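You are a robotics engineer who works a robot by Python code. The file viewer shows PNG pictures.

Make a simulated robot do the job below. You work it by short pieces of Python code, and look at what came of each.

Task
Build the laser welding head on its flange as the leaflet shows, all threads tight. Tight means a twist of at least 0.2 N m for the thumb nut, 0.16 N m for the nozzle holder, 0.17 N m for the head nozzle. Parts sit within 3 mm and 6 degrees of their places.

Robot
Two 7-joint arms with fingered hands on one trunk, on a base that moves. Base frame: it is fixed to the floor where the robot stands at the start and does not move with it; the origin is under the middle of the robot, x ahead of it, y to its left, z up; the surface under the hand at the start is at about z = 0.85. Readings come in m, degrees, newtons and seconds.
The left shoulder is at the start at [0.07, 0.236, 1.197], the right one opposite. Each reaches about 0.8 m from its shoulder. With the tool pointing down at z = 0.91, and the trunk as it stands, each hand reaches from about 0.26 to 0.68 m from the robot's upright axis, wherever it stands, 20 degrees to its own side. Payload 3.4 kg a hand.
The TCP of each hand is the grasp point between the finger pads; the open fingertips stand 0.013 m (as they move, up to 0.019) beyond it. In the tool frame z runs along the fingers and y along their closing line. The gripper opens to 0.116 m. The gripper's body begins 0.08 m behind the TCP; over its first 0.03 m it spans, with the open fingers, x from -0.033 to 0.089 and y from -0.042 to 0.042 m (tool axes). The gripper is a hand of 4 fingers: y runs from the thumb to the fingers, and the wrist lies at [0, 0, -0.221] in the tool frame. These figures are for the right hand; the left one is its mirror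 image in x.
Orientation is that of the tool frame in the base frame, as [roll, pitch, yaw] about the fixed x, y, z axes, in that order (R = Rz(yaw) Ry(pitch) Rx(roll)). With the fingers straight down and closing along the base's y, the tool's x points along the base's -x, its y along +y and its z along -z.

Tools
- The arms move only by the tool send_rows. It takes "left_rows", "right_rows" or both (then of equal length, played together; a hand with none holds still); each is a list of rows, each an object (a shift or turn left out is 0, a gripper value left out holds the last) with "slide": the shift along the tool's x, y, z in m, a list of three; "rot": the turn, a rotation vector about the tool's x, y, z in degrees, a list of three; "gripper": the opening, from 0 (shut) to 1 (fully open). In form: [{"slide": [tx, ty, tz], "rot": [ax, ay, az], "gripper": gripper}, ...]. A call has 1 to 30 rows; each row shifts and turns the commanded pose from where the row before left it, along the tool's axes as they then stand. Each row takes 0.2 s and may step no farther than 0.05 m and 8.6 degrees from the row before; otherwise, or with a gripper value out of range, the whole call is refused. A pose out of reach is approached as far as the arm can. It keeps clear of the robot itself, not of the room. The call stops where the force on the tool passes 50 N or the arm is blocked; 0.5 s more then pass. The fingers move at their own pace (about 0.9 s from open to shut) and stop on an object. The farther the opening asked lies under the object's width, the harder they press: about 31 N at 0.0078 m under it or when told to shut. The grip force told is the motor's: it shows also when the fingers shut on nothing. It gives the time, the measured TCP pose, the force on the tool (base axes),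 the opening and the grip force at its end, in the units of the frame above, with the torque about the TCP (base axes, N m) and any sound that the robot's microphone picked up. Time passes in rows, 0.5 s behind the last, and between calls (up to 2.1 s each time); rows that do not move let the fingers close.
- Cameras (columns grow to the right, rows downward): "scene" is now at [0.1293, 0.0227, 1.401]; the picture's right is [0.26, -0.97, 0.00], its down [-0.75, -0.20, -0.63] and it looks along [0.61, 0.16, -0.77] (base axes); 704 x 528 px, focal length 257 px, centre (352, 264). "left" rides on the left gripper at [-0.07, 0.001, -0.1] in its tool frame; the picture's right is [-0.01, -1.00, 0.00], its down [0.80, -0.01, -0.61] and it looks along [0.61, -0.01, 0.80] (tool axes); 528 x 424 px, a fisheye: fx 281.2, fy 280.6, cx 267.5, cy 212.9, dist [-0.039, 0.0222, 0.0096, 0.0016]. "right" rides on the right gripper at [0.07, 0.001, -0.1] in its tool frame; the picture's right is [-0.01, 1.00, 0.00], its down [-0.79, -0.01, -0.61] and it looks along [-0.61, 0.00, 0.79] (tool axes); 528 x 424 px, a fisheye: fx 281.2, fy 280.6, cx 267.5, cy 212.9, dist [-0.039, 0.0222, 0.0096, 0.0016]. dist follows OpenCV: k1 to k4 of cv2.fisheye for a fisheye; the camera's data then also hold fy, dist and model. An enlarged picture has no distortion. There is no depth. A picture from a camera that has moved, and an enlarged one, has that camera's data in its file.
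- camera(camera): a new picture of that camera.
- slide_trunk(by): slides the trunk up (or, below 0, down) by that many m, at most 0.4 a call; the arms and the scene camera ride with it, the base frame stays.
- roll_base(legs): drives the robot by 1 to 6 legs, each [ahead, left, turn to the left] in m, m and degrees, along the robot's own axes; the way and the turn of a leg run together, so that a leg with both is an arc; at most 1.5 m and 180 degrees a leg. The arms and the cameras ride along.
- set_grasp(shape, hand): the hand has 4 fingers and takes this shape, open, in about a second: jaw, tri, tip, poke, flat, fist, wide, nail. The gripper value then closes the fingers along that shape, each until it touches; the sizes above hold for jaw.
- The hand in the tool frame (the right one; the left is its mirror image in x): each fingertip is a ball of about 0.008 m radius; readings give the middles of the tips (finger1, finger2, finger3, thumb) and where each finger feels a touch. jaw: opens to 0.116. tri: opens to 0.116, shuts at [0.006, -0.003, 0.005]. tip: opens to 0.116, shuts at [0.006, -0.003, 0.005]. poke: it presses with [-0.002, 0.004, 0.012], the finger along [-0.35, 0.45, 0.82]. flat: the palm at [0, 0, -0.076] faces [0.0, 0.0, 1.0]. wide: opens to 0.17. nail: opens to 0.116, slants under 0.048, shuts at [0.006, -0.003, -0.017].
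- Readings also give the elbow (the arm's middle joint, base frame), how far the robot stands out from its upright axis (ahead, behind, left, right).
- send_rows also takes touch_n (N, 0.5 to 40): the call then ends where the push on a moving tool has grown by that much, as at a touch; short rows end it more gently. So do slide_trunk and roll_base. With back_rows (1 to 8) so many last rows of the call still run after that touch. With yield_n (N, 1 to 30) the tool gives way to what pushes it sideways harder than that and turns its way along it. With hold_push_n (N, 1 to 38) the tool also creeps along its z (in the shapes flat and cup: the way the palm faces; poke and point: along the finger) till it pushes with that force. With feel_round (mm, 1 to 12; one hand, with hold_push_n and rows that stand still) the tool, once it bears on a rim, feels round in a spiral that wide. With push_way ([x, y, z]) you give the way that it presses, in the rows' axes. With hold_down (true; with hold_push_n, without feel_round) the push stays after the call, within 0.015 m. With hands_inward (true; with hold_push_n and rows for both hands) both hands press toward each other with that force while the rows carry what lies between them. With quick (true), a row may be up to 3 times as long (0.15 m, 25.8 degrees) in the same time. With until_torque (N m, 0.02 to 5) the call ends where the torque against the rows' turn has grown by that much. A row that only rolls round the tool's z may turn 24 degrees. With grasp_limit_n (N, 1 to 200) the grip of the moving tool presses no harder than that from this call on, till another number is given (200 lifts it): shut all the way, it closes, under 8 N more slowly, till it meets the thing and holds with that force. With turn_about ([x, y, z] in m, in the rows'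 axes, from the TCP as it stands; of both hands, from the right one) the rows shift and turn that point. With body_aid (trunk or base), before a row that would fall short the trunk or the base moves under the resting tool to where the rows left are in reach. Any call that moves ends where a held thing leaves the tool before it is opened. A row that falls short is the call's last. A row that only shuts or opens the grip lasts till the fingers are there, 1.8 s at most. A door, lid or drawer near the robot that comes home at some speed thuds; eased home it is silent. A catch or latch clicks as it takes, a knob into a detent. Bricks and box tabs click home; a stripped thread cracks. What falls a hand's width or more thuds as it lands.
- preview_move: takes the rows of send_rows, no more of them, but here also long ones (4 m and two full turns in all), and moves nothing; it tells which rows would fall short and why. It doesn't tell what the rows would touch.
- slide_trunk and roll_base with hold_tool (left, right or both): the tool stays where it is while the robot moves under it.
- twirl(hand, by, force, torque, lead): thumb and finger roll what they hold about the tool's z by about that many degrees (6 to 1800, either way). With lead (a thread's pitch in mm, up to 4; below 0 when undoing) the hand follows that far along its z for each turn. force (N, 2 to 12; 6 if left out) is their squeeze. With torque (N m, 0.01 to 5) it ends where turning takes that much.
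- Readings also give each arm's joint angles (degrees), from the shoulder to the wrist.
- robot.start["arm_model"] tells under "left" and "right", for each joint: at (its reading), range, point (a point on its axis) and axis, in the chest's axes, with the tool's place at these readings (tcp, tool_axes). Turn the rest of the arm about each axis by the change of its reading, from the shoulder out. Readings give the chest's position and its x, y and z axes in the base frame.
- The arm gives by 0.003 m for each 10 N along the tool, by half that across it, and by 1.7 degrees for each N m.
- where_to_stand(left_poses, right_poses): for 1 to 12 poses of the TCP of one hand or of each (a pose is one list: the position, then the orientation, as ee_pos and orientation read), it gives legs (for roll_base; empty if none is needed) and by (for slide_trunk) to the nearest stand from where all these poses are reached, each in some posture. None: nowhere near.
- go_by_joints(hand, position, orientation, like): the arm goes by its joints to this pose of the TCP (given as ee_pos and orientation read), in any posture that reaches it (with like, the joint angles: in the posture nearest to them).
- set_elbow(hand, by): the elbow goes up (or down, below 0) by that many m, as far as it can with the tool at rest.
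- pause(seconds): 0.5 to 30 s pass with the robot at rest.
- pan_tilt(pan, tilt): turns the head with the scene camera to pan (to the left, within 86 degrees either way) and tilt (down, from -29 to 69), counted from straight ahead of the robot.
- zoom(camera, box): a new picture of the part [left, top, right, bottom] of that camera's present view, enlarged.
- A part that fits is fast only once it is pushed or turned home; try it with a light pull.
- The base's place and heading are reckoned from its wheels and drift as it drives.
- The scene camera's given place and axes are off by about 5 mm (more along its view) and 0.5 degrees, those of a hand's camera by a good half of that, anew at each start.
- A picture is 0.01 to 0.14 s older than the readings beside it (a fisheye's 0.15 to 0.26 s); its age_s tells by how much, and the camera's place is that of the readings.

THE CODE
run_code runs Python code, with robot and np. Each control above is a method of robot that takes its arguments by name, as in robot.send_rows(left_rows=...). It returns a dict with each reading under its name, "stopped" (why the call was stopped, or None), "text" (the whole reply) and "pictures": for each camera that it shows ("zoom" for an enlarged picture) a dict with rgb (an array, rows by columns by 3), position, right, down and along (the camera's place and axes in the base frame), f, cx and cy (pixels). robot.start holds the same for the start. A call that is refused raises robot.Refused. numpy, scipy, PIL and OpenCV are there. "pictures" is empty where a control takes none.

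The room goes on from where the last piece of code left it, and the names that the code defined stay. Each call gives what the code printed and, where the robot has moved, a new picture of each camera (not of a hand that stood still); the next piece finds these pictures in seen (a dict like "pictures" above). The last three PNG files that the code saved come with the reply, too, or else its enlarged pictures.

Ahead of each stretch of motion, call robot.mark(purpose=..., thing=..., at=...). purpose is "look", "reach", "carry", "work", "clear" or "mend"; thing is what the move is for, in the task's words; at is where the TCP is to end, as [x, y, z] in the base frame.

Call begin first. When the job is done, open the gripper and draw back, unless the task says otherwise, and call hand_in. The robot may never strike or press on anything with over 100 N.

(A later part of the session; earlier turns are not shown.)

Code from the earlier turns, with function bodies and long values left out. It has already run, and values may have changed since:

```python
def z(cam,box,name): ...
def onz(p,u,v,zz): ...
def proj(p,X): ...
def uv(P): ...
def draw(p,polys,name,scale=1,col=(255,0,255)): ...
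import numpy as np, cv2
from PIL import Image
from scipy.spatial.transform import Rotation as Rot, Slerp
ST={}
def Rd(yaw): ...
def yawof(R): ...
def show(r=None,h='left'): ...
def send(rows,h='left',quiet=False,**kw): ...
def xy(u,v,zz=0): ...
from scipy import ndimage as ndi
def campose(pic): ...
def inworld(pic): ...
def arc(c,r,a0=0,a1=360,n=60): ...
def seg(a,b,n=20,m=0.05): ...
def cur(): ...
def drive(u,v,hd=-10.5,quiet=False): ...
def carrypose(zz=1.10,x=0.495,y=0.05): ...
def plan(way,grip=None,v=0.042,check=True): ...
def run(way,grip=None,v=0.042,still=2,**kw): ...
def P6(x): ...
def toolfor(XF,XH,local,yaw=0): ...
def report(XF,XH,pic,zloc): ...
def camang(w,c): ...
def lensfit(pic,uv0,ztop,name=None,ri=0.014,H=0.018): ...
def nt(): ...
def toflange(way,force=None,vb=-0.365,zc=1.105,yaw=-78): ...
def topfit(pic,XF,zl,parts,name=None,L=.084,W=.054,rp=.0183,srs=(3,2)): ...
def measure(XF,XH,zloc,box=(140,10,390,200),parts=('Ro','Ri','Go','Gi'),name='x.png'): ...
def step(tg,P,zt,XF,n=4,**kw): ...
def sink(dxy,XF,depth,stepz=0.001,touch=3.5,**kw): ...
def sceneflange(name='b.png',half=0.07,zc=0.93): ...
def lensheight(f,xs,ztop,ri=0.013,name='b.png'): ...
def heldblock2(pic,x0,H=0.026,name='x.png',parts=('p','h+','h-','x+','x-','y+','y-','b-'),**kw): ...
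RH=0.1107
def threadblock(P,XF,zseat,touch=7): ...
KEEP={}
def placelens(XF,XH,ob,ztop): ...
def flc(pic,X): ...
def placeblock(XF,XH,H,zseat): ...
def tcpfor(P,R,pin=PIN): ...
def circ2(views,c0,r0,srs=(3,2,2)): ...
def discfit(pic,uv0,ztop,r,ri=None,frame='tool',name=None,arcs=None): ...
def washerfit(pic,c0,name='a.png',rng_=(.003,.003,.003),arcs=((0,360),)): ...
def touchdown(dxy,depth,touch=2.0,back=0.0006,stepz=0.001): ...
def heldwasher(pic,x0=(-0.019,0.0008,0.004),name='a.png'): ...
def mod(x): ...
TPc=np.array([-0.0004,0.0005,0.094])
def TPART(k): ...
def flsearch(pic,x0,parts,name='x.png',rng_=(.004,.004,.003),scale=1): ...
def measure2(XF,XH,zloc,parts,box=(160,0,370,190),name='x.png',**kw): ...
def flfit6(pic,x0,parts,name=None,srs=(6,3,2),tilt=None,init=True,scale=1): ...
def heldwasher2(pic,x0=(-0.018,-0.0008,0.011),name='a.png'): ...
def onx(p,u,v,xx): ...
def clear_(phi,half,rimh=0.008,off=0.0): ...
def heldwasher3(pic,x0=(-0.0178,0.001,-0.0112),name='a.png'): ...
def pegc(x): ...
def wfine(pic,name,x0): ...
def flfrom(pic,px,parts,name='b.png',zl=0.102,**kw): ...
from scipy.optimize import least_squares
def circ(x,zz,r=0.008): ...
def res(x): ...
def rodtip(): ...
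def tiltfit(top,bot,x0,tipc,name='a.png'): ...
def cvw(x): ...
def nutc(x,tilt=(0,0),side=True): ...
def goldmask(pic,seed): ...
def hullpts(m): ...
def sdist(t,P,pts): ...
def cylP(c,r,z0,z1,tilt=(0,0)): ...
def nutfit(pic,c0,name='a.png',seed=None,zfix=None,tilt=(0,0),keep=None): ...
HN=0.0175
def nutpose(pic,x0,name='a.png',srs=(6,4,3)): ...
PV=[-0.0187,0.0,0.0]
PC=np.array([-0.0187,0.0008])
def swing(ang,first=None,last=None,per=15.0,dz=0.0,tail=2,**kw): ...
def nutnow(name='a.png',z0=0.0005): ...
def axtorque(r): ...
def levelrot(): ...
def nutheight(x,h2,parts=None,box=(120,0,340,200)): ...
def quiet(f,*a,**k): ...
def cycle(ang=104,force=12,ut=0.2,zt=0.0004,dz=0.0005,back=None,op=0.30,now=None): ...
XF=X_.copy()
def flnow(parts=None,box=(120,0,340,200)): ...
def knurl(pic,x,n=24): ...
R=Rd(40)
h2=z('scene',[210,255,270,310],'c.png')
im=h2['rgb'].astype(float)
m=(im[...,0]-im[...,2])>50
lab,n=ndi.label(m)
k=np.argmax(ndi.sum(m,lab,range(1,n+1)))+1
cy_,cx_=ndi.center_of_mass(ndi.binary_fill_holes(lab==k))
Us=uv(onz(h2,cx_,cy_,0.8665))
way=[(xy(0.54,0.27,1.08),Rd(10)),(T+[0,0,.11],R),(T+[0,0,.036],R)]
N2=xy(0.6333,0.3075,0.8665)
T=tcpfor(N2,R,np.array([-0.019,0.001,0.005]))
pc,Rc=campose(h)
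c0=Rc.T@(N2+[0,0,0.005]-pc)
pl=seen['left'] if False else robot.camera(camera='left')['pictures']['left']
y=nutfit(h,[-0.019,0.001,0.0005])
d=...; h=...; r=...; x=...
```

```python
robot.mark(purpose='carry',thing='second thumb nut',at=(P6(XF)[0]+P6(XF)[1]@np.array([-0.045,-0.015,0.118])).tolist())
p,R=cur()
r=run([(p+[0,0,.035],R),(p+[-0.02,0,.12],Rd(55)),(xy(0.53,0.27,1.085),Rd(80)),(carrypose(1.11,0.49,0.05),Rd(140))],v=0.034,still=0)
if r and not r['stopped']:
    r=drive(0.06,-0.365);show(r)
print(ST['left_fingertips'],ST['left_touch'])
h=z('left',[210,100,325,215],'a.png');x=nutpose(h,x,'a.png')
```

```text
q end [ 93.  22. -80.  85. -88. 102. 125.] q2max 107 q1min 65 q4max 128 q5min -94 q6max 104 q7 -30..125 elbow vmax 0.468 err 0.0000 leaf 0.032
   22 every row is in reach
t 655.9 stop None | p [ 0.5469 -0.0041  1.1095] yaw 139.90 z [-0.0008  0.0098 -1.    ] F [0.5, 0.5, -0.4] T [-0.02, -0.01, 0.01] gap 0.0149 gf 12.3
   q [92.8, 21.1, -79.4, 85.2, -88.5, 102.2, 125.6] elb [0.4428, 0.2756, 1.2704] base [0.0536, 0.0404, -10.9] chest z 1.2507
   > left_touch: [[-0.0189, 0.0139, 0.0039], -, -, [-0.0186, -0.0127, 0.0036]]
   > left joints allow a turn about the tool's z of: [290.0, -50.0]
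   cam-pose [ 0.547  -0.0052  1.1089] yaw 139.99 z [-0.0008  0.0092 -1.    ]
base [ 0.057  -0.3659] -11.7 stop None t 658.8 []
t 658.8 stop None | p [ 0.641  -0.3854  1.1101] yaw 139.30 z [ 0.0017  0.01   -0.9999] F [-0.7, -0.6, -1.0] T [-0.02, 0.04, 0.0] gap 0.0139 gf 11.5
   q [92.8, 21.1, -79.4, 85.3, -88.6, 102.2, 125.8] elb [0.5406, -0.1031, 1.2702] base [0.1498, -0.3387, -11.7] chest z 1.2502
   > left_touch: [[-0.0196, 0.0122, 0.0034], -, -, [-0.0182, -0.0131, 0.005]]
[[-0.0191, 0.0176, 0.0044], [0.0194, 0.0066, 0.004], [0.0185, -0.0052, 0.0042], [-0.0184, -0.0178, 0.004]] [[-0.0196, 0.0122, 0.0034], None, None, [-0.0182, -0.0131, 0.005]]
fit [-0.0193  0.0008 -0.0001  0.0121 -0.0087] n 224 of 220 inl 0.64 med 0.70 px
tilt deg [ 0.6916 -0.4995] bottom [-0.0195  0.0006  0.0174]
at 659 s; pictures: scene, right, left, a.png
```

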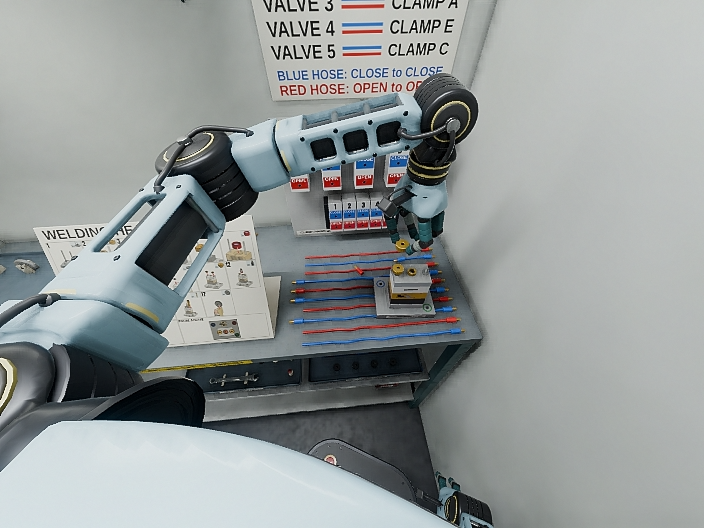

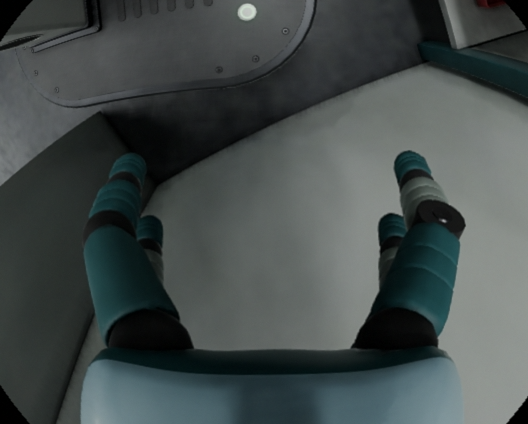

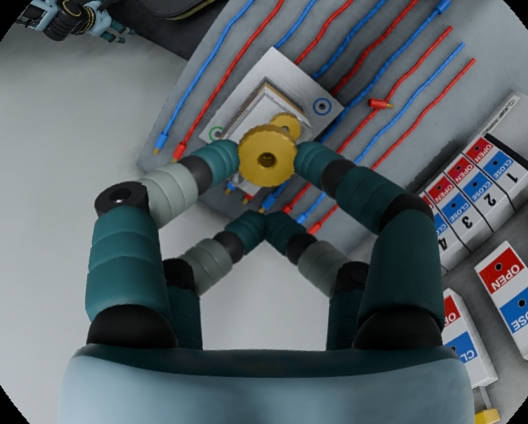

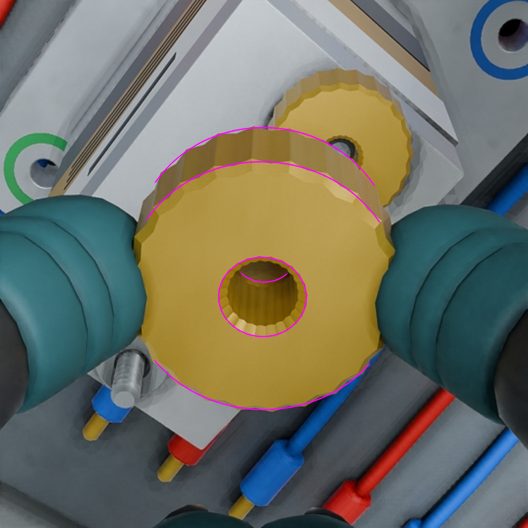

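```python
w=inworld(h);a=onz(w,125,398,0.8895+RH);b=onz(w,343,153,0.8895+RH);print(a,b,np.linalg.norm(a-b))
XF[:2]=((a+b)/2)[:2];XF[2]=0.8895;print(XF)
XHn=np.array([x[0],x[1],0.0,0,0,0])
T,R=toolfor(XF,XHn,[-0.033,0,RH+HN+0.012],yaw=180+50);print(T,yawof(R))
r=run([(T+[0,0,.025],R),(T,R)],v=0.025);print(r['left_fingertips'])
PT3=[TPART(k) for k in('seam','bo','bi')]+[('pl',seg([-.02,.027,0],[.04,.027,0])+TPc),('pl',seg([-.02,-.027,0],[.04,-.027,0])+TPc)]
X,P,e,h=measure2(XF,XHn,HN,PT3,box=(200,0,400,200),name='b.png');print(X)
```

```text
[ 0.665  -0.4438  1.0002] [ 0.6534 -0.378   1.0002] 0.06682309671584491
[  0.6592  -0.4109   0.8895 100.5559   0.       0.    ]
[ 0.6825 -0.4522  1.0297] 150.55594867059824
  q end [ 87.   4. -85.  59. -95.  93. 127.] q2max 20 q1min 87 q4max 84 q5min -95 q6max 102 q7 126..127 elbow vmax -0.247 err 0.0000 leaf 0.263
   7 every row is in reach
t 661.6 stop None | p [ 0.6816 -0.4508  1.0302] yaw 150.30 z [ 0.003  -0.0017 -1.    ] F [-1.0, -0.3, -0.7] T [0.0, 0.0, -0.01] gap 0.0138 gf 11.6
   q [87.3, 4.9, -84.8, 59.9, -95.0, 92.6, 127.0] elb [0.5297, -0.1822, 1.2416] base [0.1498, -0.3387, -11.7] chest z 1.2502
   > left_mean force: [0.13, -0.1, -0.58]
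   > left_touch: [[-0.0192, 0.0112, 0.0045], -, -, [-0.0178, -0.0131, 0.0043]]
   > right_mean force: [0.06, 0.23, -0.18]
   > left joints allow a turn about the tool's z of: [290.0, -40.0]
   cam-pose [ 0.6817 -0.4508  1.0311] yaw 150.30 z [ 0.0018 -0.0009 -1.    ]
[[-0.0191, 0.0176, 0.0044], [0.0194, 0.0066, 0.004], [0.0185, -0.0052, 0.0042], [-0.0184, -0.0178, 0.004]]
fit [  0.6586  -0.4088   0.8911 100.257 ] n 220 of 220 inl 0.87 med 0.14 px
  part in flange frame (mm) [-33.65   0.1  122.45] rot [  -0.13   -0.07 -129.96]
[  0.6586  -0.4088   0.8912 100.257    0.       0.    ]
at 662 s; pictures: scene, left, b.png
```

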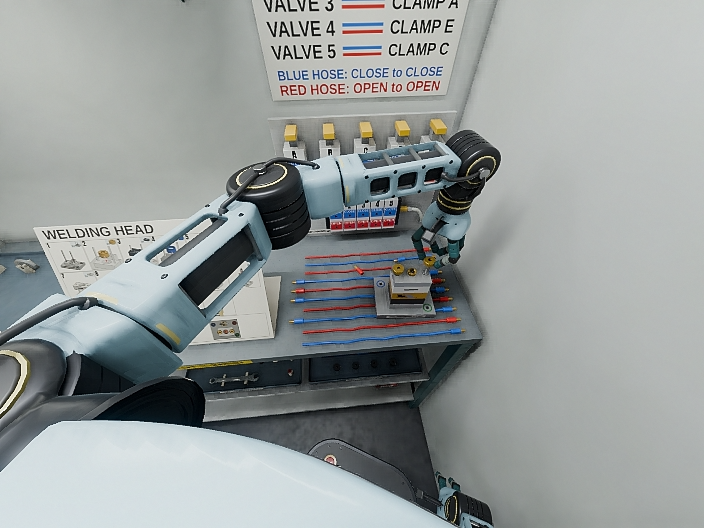

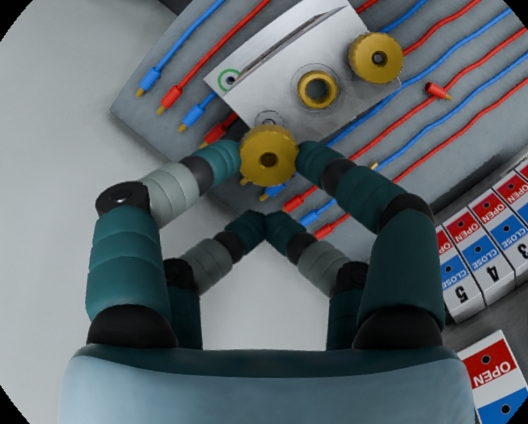

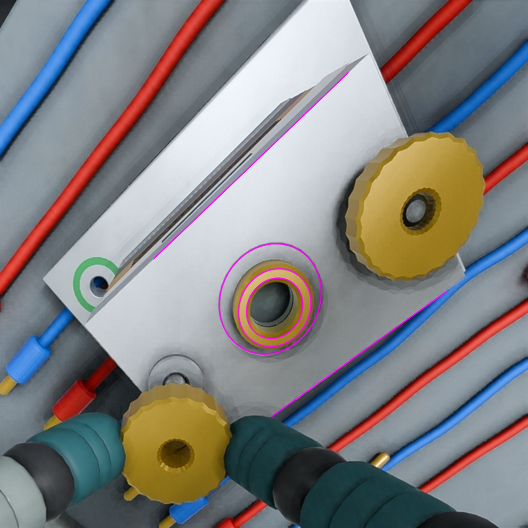

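```python
XF=X.copy()
def heldnut():
    x,h2=quiet(nutnow,z0=0.0);Rw=Rot.from_rotvec([x[3],x[4],0]).as_matrix();b=x[:3]+Rw@[0,0,HN*0.5]
    print('  nut',np.round(x[:3]*1000,2),'tilt',np.round(np.degrees(x[3:5]),1));return np.array([b[0],b[1],x[2],0,0,0])
XHn=heldnut();P,e=report(XF,XHn,h,HN)
r=step((-0.033*0.8+P[0]*0.2,P[1]*0.2),P,RH+0.002,XF,n=3)
XHn=heldnut();X,P,e,h=measure2(XF,XHn,HN,PT3,box=(200,0,400,200),name='b.png');print(X)
```

```text
nut [-19.24   0.14   0.34] tilt [-1.  -1.1]
  part in flange frame (mm) [-33.22  -0.15 122.11] rot [  -0.13   -0.07 -129.96]
  nut [-19.29   0.41  -0.04] tilt [ 0.1 -0.5]
fit [  0.6596  -0.4096   0.8889 100.2928] n 219 of 220 inl 0.87 med 0.19 px
  part in flange frame (mm) [-33.16   0.02 112.09] rot [  -0.07   -0.12 -129.97]
[  0.6596  -0.4096   0.8889 100.2928   0.       0.    ]
at 663 s; pictures: scene, left, a.png, b.png
```

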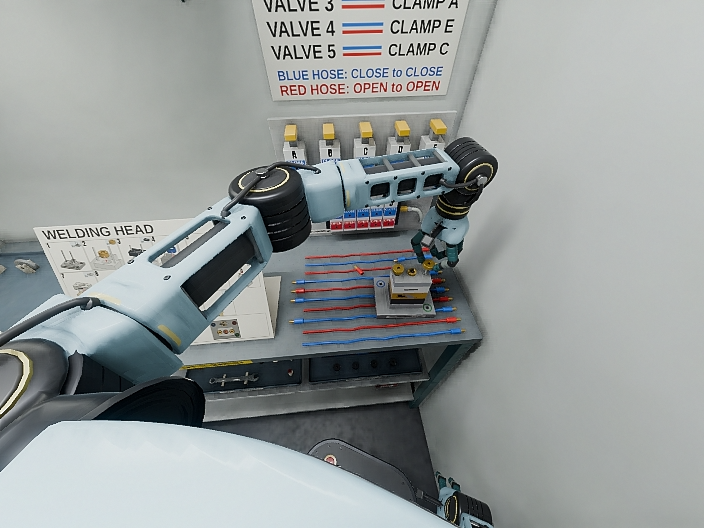

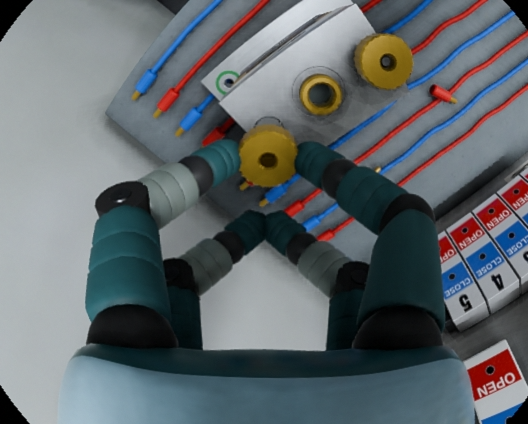

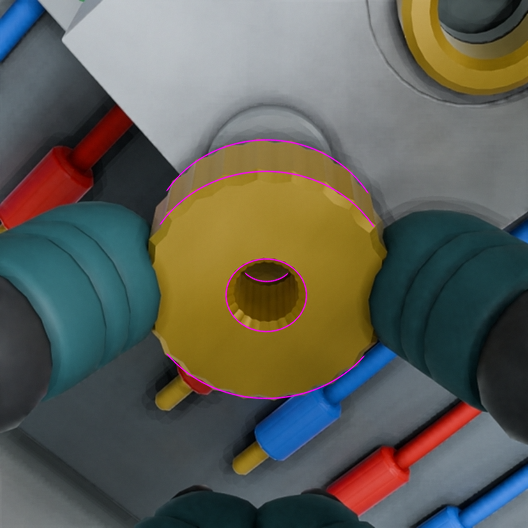

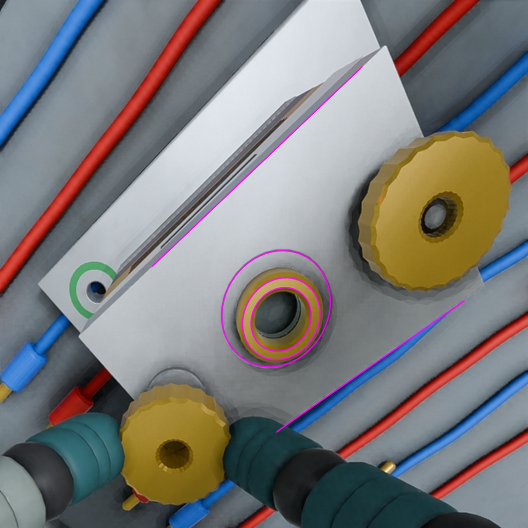

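```python
XF=X.copy()
r=sink((0.0,0.0),XF,0.016,stepz=0.0013,touch=3.0);print(r['left_fingertips'],r.get('left_touch'))
XHn=heldnut();X,P,e,h=measure2(XF,XHn,HN,PT3,box=(200,0,400,200),name='b.png');print(X)
```

```text
t 665.8 stop stopped in row 13 (left hand): the force on the tool changed by as much as was asked; the commanded pose now lies on the row's line, as far along as the tool got | p [ 0.6815 -0.4504  1.0083] yaw 150.30 z [ 0.003  -0.0017 -1.    ] F [-0.2, -0.5, -0.4] T [0.0, 0.03, 0.01] gap 0.0153 gf 12.1
   q [85.3, 4.7, -86.0, 59.5, -96.1, 90.5, 126.8] elb [0.5334, -0.185, 1.2311] base [0.1498, -0.3387, -11.7] chest z 1.2501
   > left_touch: [[-0.0191, 0.012, 0.0047], -, -, [-0.0176, -0.0136, 0.0045]]
   > left joints allow a turn about the tool's z of: [290.0, -40.0]
   > stopped in row 13 (left hand): the force on the tool changed by as much as was asked; the commanded pose now lies on the row's line, as far along as the tool got
[[-0.0183, 0.0177, 0.0031], [0.0194, 0.0066, 0.004], [0.0185, -0.0052, 0.0042], [-0.0188, -0.0179, 0.0046]] [[-0.0191, 0.012, 0.0047], None, None, [-0.0176, -0.0136, 0.0045]]
  nut [-19.28   0.4   -0.05] tilt [-0.1  0.1]
fit [  0.6593  -0.4099   0.8896 100.3363] n 217 of 220 inl 0.83 med 0.22 px
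  part in flange frame (mm) [-33.03   0.19 100.37] rot [  -0.13   -0.07 -129.97]
[  0.6593  -0.4099   0.8896 100.3363   0.       0.    ]
at 666 s; pictures: scene, left, a.png, b.png
```

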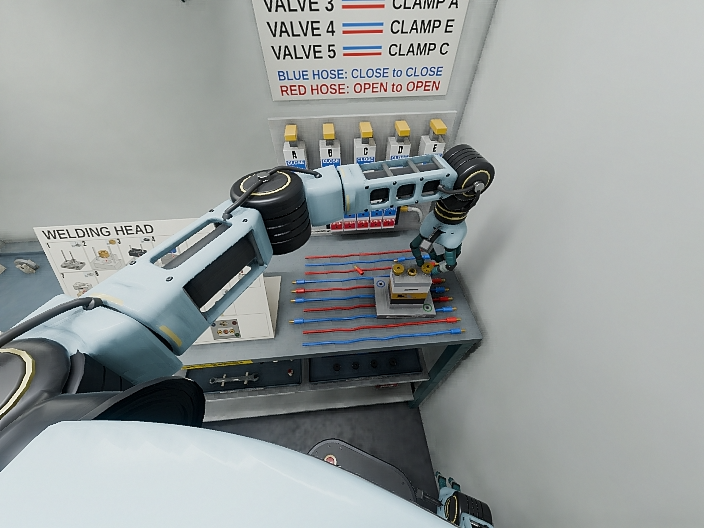

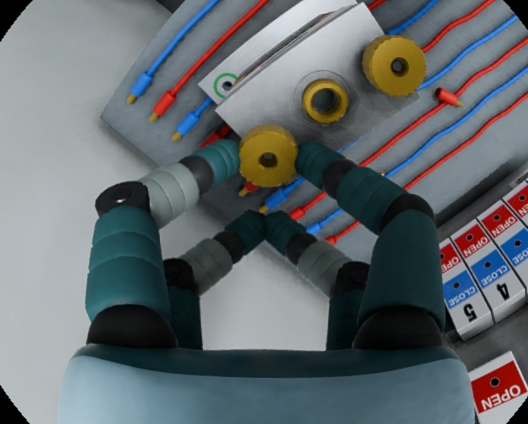

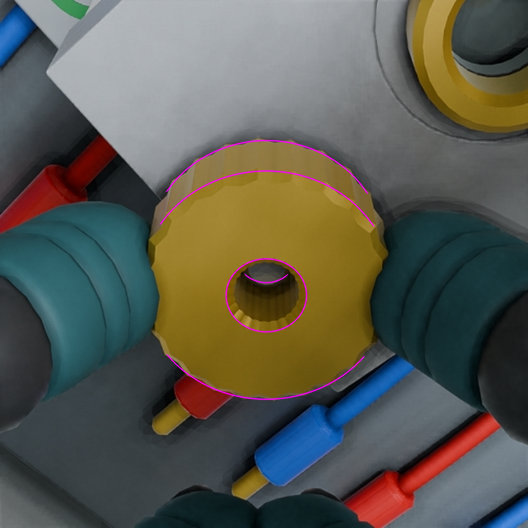

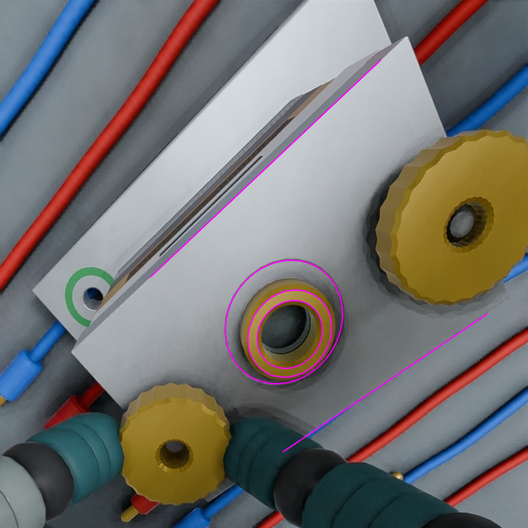

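```python
XF=X.copy()
robot.mark(purpose='work',thing='second thumb nut',at=(np.array(ST['left_ee_pos'])-[0,0,0.005]).tolist())
def cycle(ang=104,force=12,ut=0.2,zt=0.0003,dz=0.0002,back=None,op=0.30,now=None,per=7.8,gain=0.6):
    now=now or nutnow
    r=swing(-(back or ang),first=[{'gripper':op}],per=16,quick=True,quiet=True)
    if r['stopped']: print('back stopped',r['stopped']);return r
    x,h2=quiet(now);d=(x[:2]-PC)*gain;dd=np.clip((x[2]-zt)*0.5,-0.001,0.001)
    print(' open:',np.round(x[:3]*1000,1),end=' | ')
    kw={'quick':True} if per>7.9 else {}
    r=swing(ang,first=[{'slide':[d[0],d[1],dd]},{'gripper':0.0},{}],per=per,dz=dz,until_torque=ut,grasp_limit_n=force,quiet=True,**kw)
    x,h2=quiet(now)
    print('t %.1f yaw %.1f z %.4f'%(r['time'],(r['left_orientation'][2])%360-180,r['left_ee_pos'][2]),'part',np.round(x[:3]*1000,1),'F',r.get('left_mean force'),'axis %.3f %.3f'%axtorque(r),r['stopped'],[l for l in r['text'].split('\n') if 'heard' in l],end=' ')
    r['x']=x;r['h2']=h2;return r
r=swing(104,per=7.8,dz=0.0006,until_torque=0.2);print(axtorque(r))
x,h2=quiet(nutnow);print(quiet(nutheight,x,h2,PT3,(120,0,340,200)))
for k in range(3):
    r=cycle(ang=108,per=12)
    print(quiet(nutheight,r['x'],r['h2'],PT3) if 'x' in r else None)
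    if r['stopped'] or axtorque(r)[1]>0.11: break
```

```text
t 669.1 stop None | p [ 0.6527 -0.4563  1.0085] yaw 46.60 z [ 0.0024  0.0025 -1.    ] F [-1.0, -0.2, -1.4] T [-0.02, 0.02, 0.05] gap 0.0153 gf 12.2
   q [86.2, 7.1, -88.2, 68.4, -94.2, 89.8, 29.7] elb [0.5335, -0.1713, 1.2324] base [0.1498, -0.3387, -11.7] chest z 1.2501
   > left_mean force: [-0.59, -0.77, -1.98]
   > left_touch: [[-0.0195, 0.0123, 0.0039], -, -, [-0.0185, -0.014, 0.0044]]
   > right_mean force: [-0.2, 0.29, 0.21]
   > left joints allow a turn about the tool's z of: [200.0, -140.0]
(np.float64(0.03898282806404183), np.float64(0.05187706328746855))
[-32.966    0.0614 117.3135]
 open: [-18.4   0.3   0.5] | t 675.4 yaw 46.4 z 1.0069 part [-19.    0.9  -0.5] F [0.16, -1.72, 0.31] axis 0.018 0.014 None [] [-32.9661   0.0697 117.12  ]
 open: [-19.2   0.7   0.5] | t 681.8 yaw 46.6 z 1.0070 part [-19.1   0.8  -0.7] F [-1.33, -1.1, 0.26] axis 0.066 0.056 None [] [-32.9382   0.0106 117.0303]
 open: [-18.9   0.2   0.1] | t 688.0 yaw 46.2 z 1.0079 part [-18.4   0.6   0.5] F [-2.02, -1.62, -0.05] axis 0.014 0.014 None [] [-32.9782   0.0462 116.6696]
at 688 s; pictures: scene, left, a.png, b.png
```

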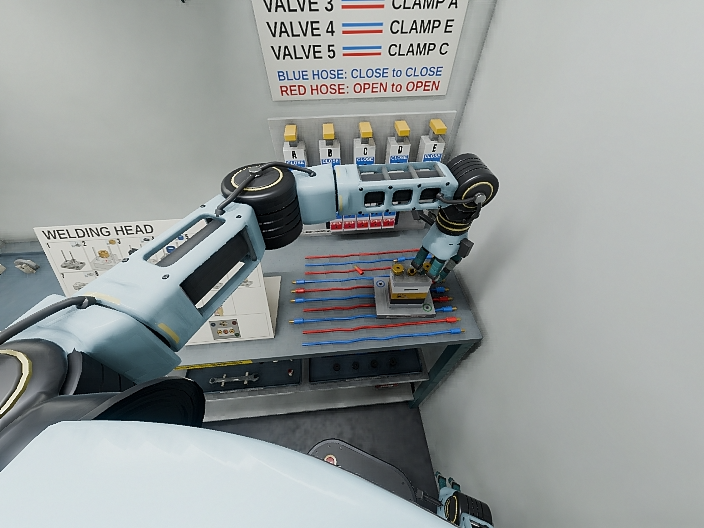

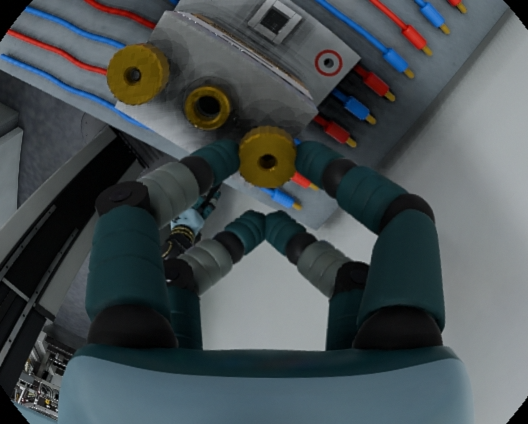

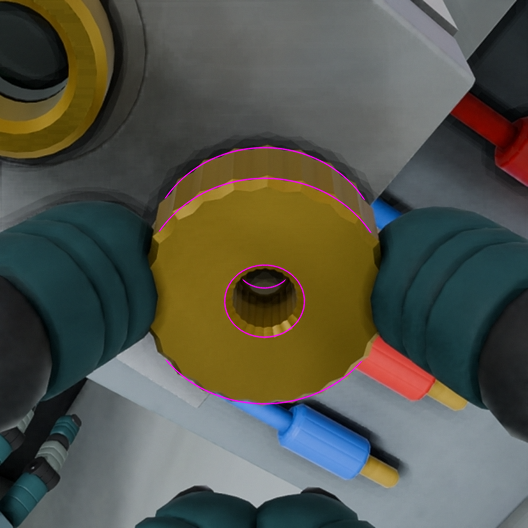

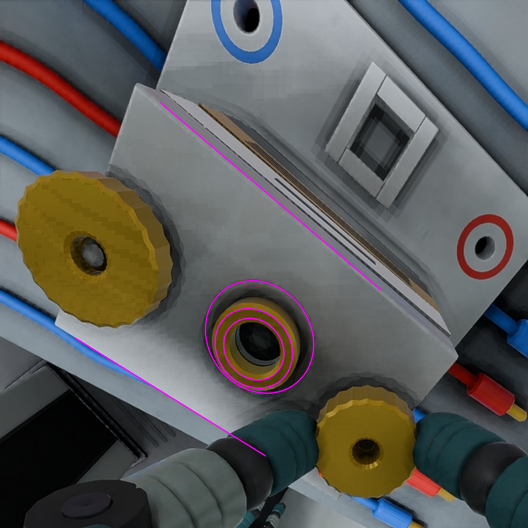

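```python
for k in range(13):
    r=cycle(ang=108,per=12)
    hg=quiet(nutheight,r['x'],r['h2'],PT3) if 'x' in r else None;print(np.round(hg,2))
    if r['stopped'] or axtorque(r)[1]>0.10 or hg[2]<113.75: break
```

```text
open: [-18.8   0.8   1.4] | t 694.3 yaw 46.5 z 1.0065 part [-18.5   1.3  -0.5] F [-0.5, -0.27, -0.47] axis 0.052 0.057 None [] [-32.99   0.08 116.53]
 open: [-20.6   1.7   1.4] | t 700.7 yaw 46.2 z 1.0068 part [-18.3   0.2  -0.8] F [3.73, 1.32, -0.39] axis 0.058 0.053 None [] [-32.91   0.02 116.56]
 open: [-17.7   1.    0.1] | t 706.9 yaw 46.6 z 1.0077 part [-18.8   1.3  -0.2] F [-0.68, 0.56, 0.36] axis 0.031 0.024 None [] [-32.95   0.   116.28]
 open: [-18.5  -0.3  -0.8] | t 713.1 yaw 46.3 z 1.0076 part [-18.9   0.    0.9] F [-1.16, -0.31, -0.08] axis 0.046 0.018 None [] [-32.94  -0.01 116.21]
 open: [-19.4   1.4  -0.3] | t 719.7 yaw 46.5 z 1.0076 part [-18.7   0.3   1. ] F [0.09, -1.42, -0.21] axis 0.017 0.029 None [] [-32.97   0.04 115.83]
 open: [-19.9  -0.3   2. ] | t 725.9 yaw 46.5 z 1.0062 part [-18.1  -0.5   0.4] F [1.08, -1.81, 0.09] axis 0.027 0.028 None [] [-32.94   0.05 115.63]
 open: [-16.8   2.5   0.3] | t 732.3 yaw 46.1 z 1.0058 part [-18.5   1.7   0.2] F [5.16, -0.3, -0.31] axis 0.016 0.033 None [] [-32.97   0.01 115.44]
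 open: [-18.1  -0.3   0.8] | t 739.8 yaw 46.6 z 1.0066 part [-18.2   1.4   1. ] F [0.25, -2.12, 0.77] axis 0.066 0.051 None [] [-33.09   0.19 114.7 ]
 open: [-18.9   1.5   1.3] | t 746.0 yaw 46.3 z 1.0062 part [-17.    0.9   1.5] F [3.74, 4.36, 1.3] axis 0.025 0.034 None [] [-33.04   0.11 114.68]
 open: [-18.5   0.4   0.9] | t 753.1 yaw 46.5 z 1.0070 part [-18.9   0.9   0.7] F [-2.13, 0.99, 0.09] axis 0.052 0.048 None [] [-32.94   0.08 114.59]
 open: [-20.4   1.7   0.8] | t 759.3 yaw 46.2 z 1.0058 part [-18.6   0.1   0.9] F [3.38, 0.76, -0.37] axis 0.033 0.036 None [] [-32.99   0.11 114.35]
 open: [-17.5   0.6   1.6] | t 765.7 yaw 46.4 z 1.0056 part [-17.4   0.2   0.7] F [2.12, 1.71, 0.03] axis 0.022 0.027 None [] [-33.     0.03 114.13]
 open: [-19.3   0.4   0. ] | t 772.1 yaw 46.0 z 1.0044 part [-17.8   1.    0.4] F [3.4, 1.19, 0.13] axis 0.059 0.050 None [] [-32.96   0.03 114.04]
at 772 s; pictures: scene, a.png, b.png
```

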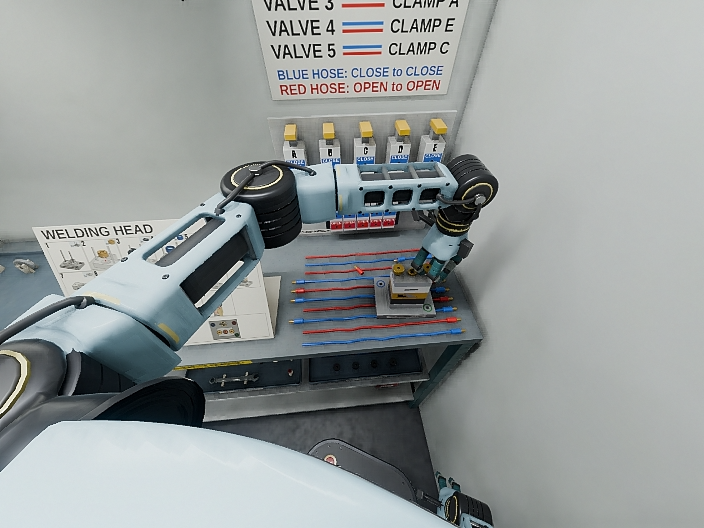

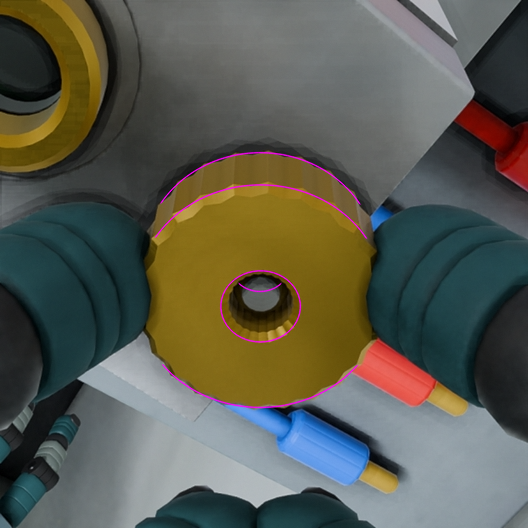

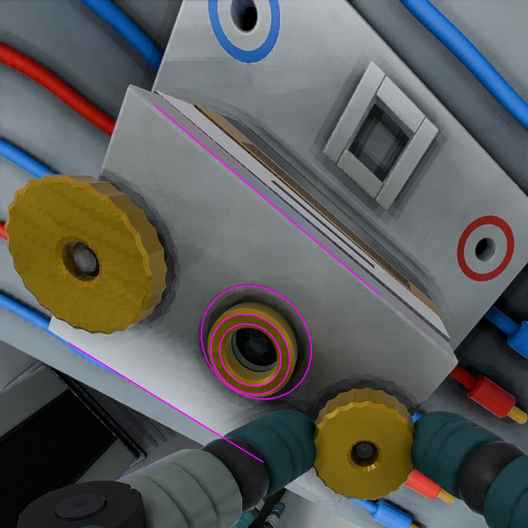

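```python
for k in range(4):
    r=cycle(ang=108,per=7.8,force=24,ut=0.2,dz=0.0001)
    hg=quiet(nutheight,r['x'],r['h2'],PT3) if 'x' in r else None;print(np.round(hg,2))
    if r['stopped'] or axtorque(r)[1]>0.13: break
```

```text
open: [-18.3   0.1   1.3] | t 779.5 yaw 46.3 z 1.0035 part [-18.8   0.8   0.3] F [-0.81, -1.15, 1.51] axis 0.131 0.124 None [] [-32.93  -0.05 114.05]
 open: [-18.2   2.6   0.1] | t 787.9 yaw 46.8 z 1.0037 part [-18.9   0.2   0. ] F [2.34, -1.76, 0.07] axis 0.262 0.274 stopped in row 19 (left hand): the torque grew by the amount asked; the commanded pose is now the measured one [] [-32.92  -0.02 113.98]
at 788 s; pictures: scene, a.png, b.png
```

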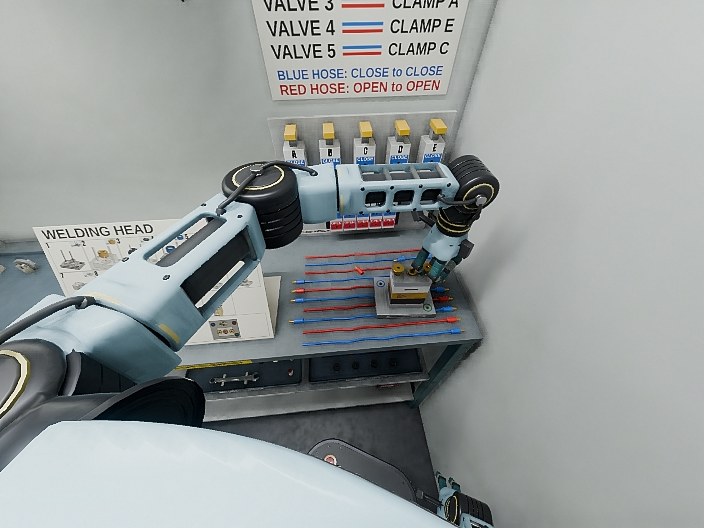

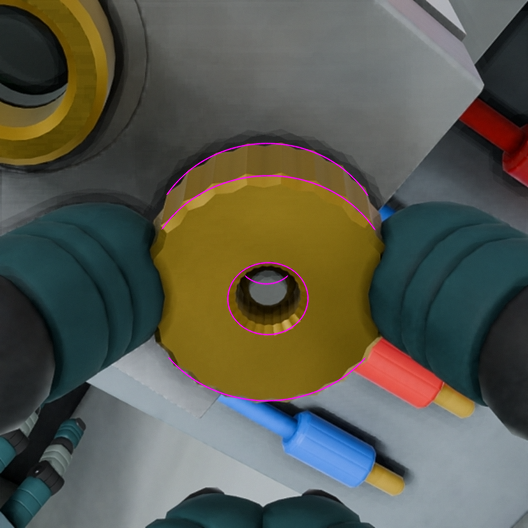

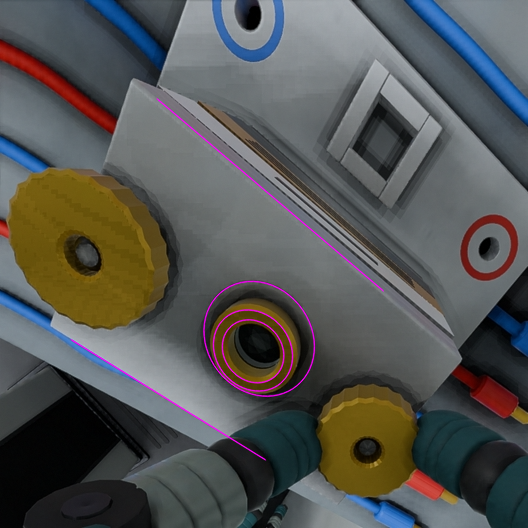

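```python
print(knurl(r['h2'],r['x']))
r=send([{}]+[{'rot':[0,0,2.0]}]*2+[{},{},{}],turn_about=PV,grasp_limit_n=200,quiet=True)
x,h2=quiet(nutnow)
print('yaw %.1f'%r['left_orientation'][2],'axis %.3f %.3f'%axtorque(r),r['left_mean force'],r['left_wrist_torque'],'grip',r['left_gripper_force'],'knurl',knurl(h2,x),r['left_touch'],[l for l in r['text'].split('\n') if 'heard' in l])
```

```text
(24, np.float64(5.313903747436076))
yaw -136.5 axis 0.278 0.305 [1.84, -0.83, 0.57] [0.01, -0.01, 0.27] grip 31.0 knurl (24, np.float64(5.580206848212508)) [[-0.0194, 0.0121, 0.0031], None, None, [-0.0185, -0.0131, 0.0041]] []
at 790 s; pictures: scene, left, a.png
```

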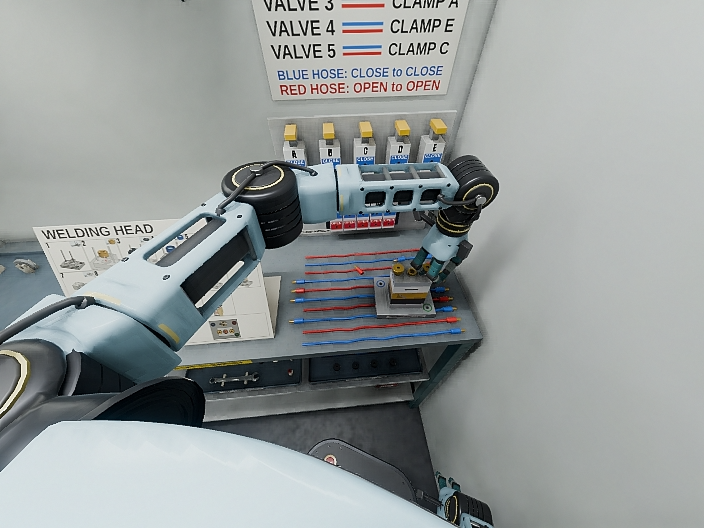

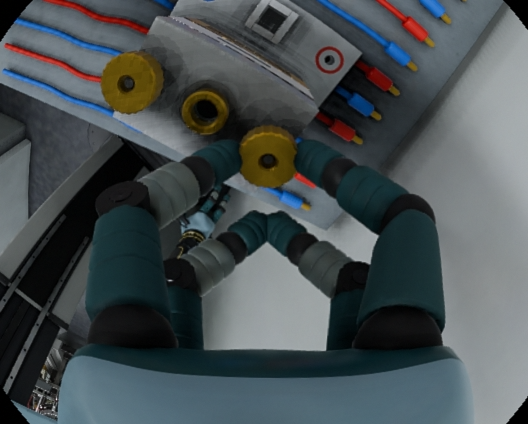

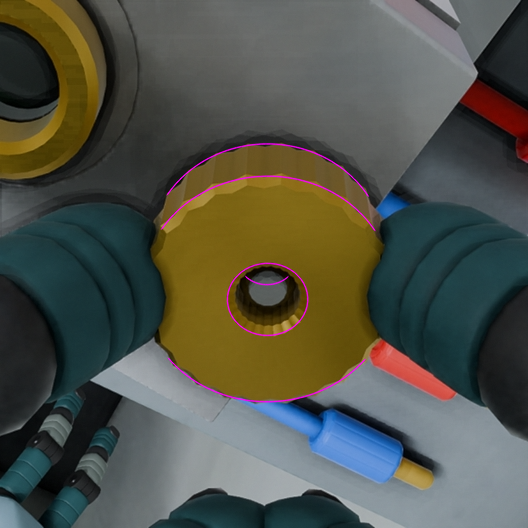

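```python
robot.mark(purpose='clear',thing='second thumb nut',at=carrypose(1.11,0.49,0.05).tolist())
r=send([{'gripper':0.29},{}],quiet=True,grasp_limit_n=12)
p,R=cur()
r=run([(p+[0,0,.04],R),(carrypose(1.11,0.49,0.05),Rd(10))],v=0.035)
h2=z('scene',[370,240,460,330],'b.png')
for k in ('hold1','small1'):
    v=KEEP[k];print(k,type(v),v['rgb'].shape if isinstance(v,dict) else None)
Image.fromarray(KEEP['hold1']['rgb']).save('a.png')
t=inworld(KEEP['n2hover']);
```

```text
q end [ 96.  21. -83.  84. -85.  99.  -4.] q2max 21 q1min 87 q4max 84 q5min -92 q6max 99 q7 -4..26 elbow vmax -0.241 err 0.0000 leaf 0.266
   8 every row is in reach
t 793.2 stop None | p [ 0.6414 -0.3883  1.1124] yaw 9.70 z [ 0.0029 -0.0066 -1.    ] F [-0.9, 0.9, 0.9] T [-0.03, 0.01, 0.03] gap 0.0334 gf 0.0
   q [96.1, 21.6, -83.0, 85.2, -85.4, 99.2, -4.0] elb [0.5372, -0.1033, 1.2798] base [0.1498, -0.3387, -11.7] chest z 1.2507
   > left_mean force: [-0.27, 0.04, 0.34]
   > right_mean force: [-0.15, -0.29, -0.26]
   > left joints allow a turn about the tool's z of: [160.0, -180.0]
   cam-pose [ 0.6399 -0.3888  1.1113] yaw 9.75 z [ 0.0062 -0.0073 -1.    ]
hold1 <class 'dict'> (528, 528, 3)
small1 <class 'dict'> (528, 528, 3)
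at 793 s; pictures: scene, left, b.png, a.png
```

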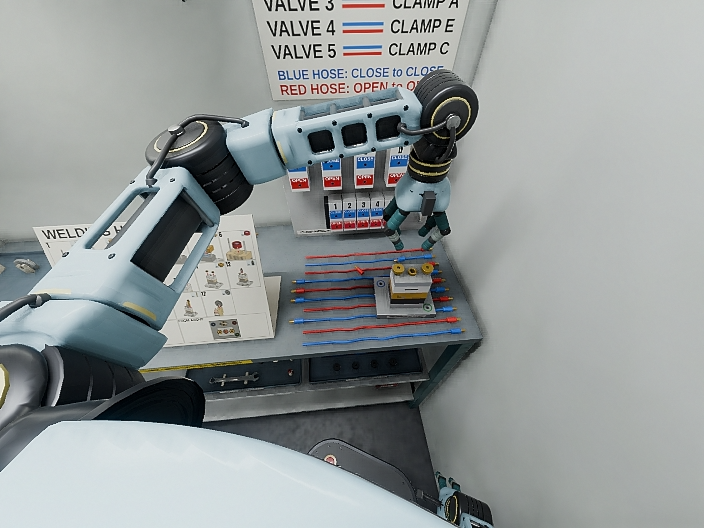

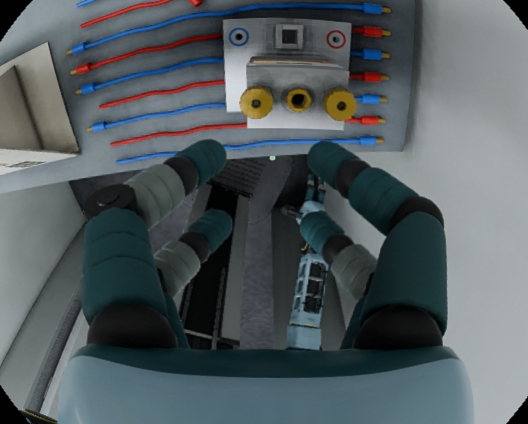

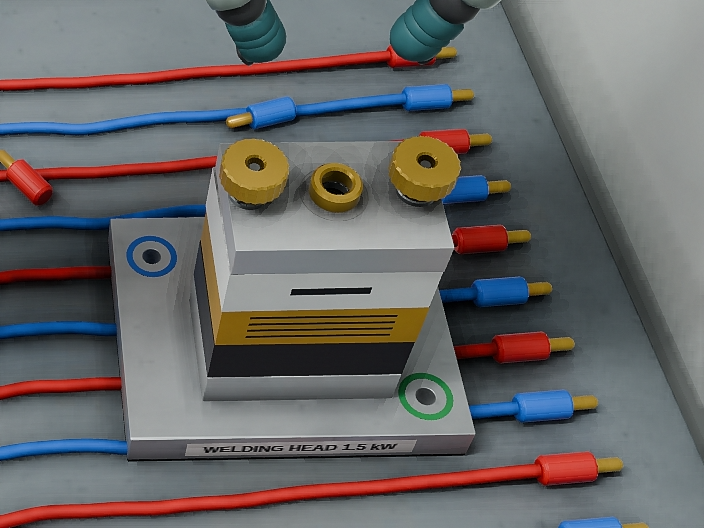

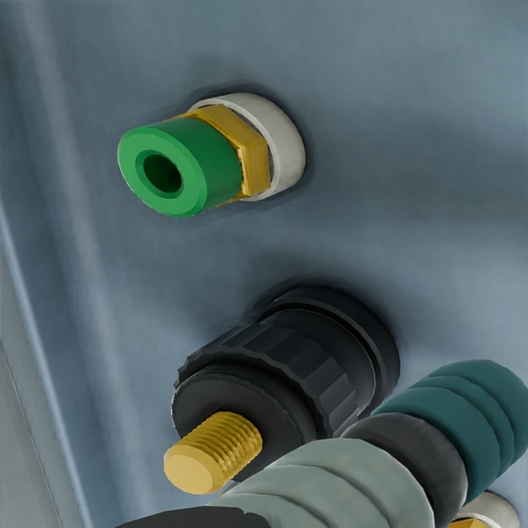

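```python
robot.mark(purpose='reach',thing='nozzle holder',at=xy(0.596,0.606,0.895).tolist())
r=drive(0.06,0.11)
h2=z('scene',[95,255,195,365],'a.png')
h=z('scene',[440,245,485,285],'b.png')
h=z('scene',[320,300,365,340],'c.png')
```

```text
base [0.062 0.114] -9.9 stop None t 796.5 []
at 796 s; pictures: scene, right, left, a.png, b.png, c.png
```

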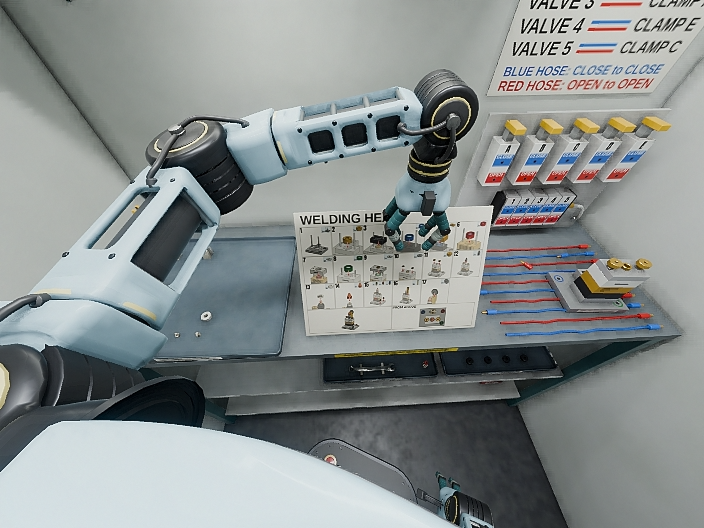

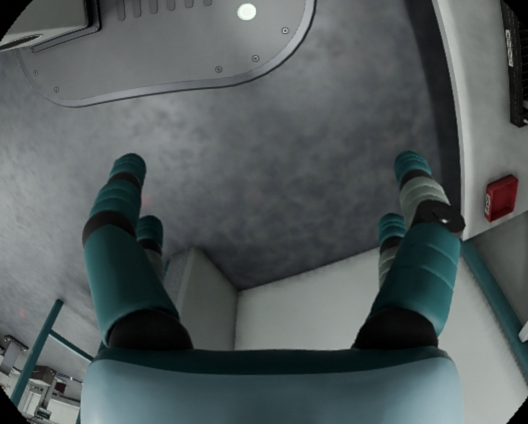

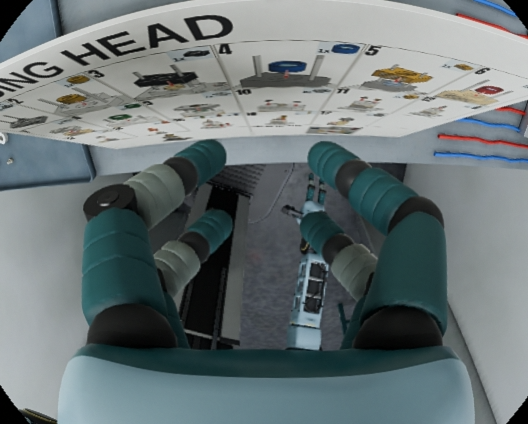

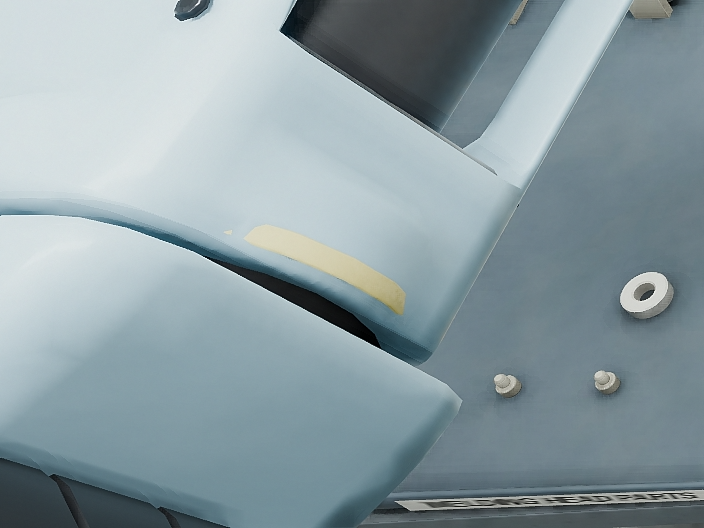

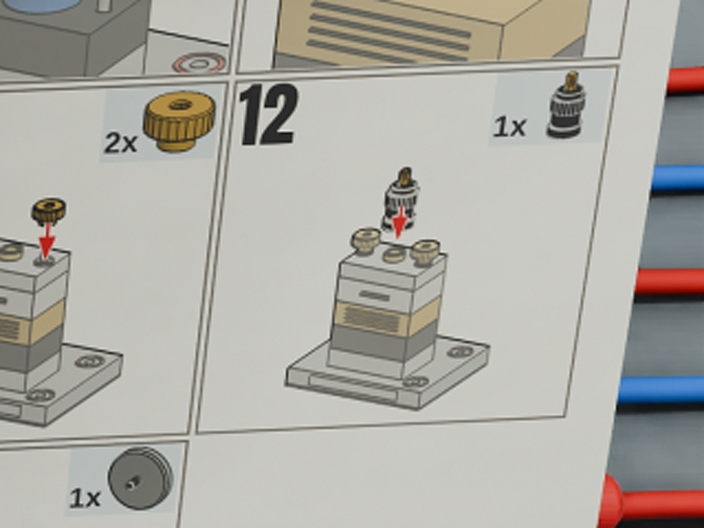

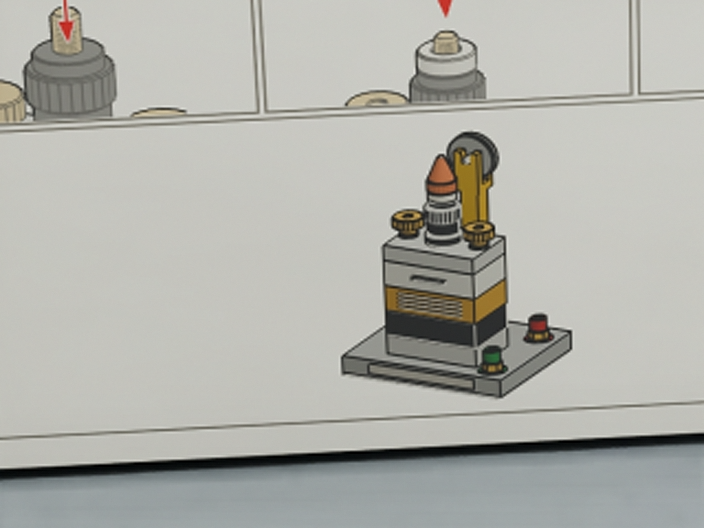

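```python
hp=KEEP['hold1'];w=inworld(hp) if False else hp
print(hp['position'],hp['along'],hp['f'])
w=inworld(hp)
def circ_res(c,zz,r,pts):
    q=proj(w,arc([c[0],c[1],zz],r,n=360));return [np.min(np.linalg.norm(q-np.array(p_),axis=1)) for p_ in pts]
F={'base0':[(300,288),(335,286),(365,302),(388,330),(399,360),(396,385)],
   'base1':[(280,305),(310,299),(345,312),(372,340),(385,375),(382,400)],
   'knurl0':[(240,330),(265,322),(300,330),(335,358),(355,392),(358,412)],
   'knurl1':[(190,362),(215,355),(245,353),(280,368),(310,395),(330,430)],
   'sh':[(172,410),(180,388),(205,372),(240,372),(275,392),(298,420),(303,442)],
   'stud0':[(222,412),(245,416),(260,432),(262,445)],
   'stud1':[(165,462),(175,447),(195,445),(215,458),(223,478),(205,494),(180,486)]}
keys=list(F)
def res(y):
    o=[]
    for i,k in enumerate(keys):
        zz=0.854 if i==0 else y[2+i]
        rr={'base0':y[2],'base1':y[2],'knurl0':y[9],'knurl1':y[9],'sh':y[10],'stud0':y[11],'stud1':y[11]}[k]
        o+=circ_res(y[:2],zz,rr,F[k])
    return np.array(o)
c=onz(w,335,355,0.854)
s=least_squares(res,[c[0],c[1],0.013,0.859,0.876,0.890,0.896,0.897,0.912,0.014,0.011,0.004],x_scale=0.001,loss='soft_l1');y=s.x
print(uv([y[0],y[1],0]),'r base',y[2],'heights',np.round((y[3:9]-0.854)*1000,1),'r knurl, shoulder, stud',y[9:],s.cost)
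rr=[y[2],y[2],y[9],y[9],y[10],y[11],y[11]];zz=[0.854,*y[3:9]]
draw(w,[arc([y[0],y[1],a],b) for a,b in zip(zz,rr)],'a.png',1)
g=onz(w,162,171,0.889);print('green',uv(g))
```

```text
[0.5185 0.673  1.0368] [-0.526  -0.2975 -0.7968] 795.9
[0.5819 0.597  0.    ] r base 0.014760920308266444 heights [ 8.7 22.7 37.8 42.6 44.8 58.6] r knurl, shoulder, stud [0.014  0.012  0.0049] 28.22665166725063
green [0.6248 0.6081 0.889 ]
at 796 s; pictures: a.png
```

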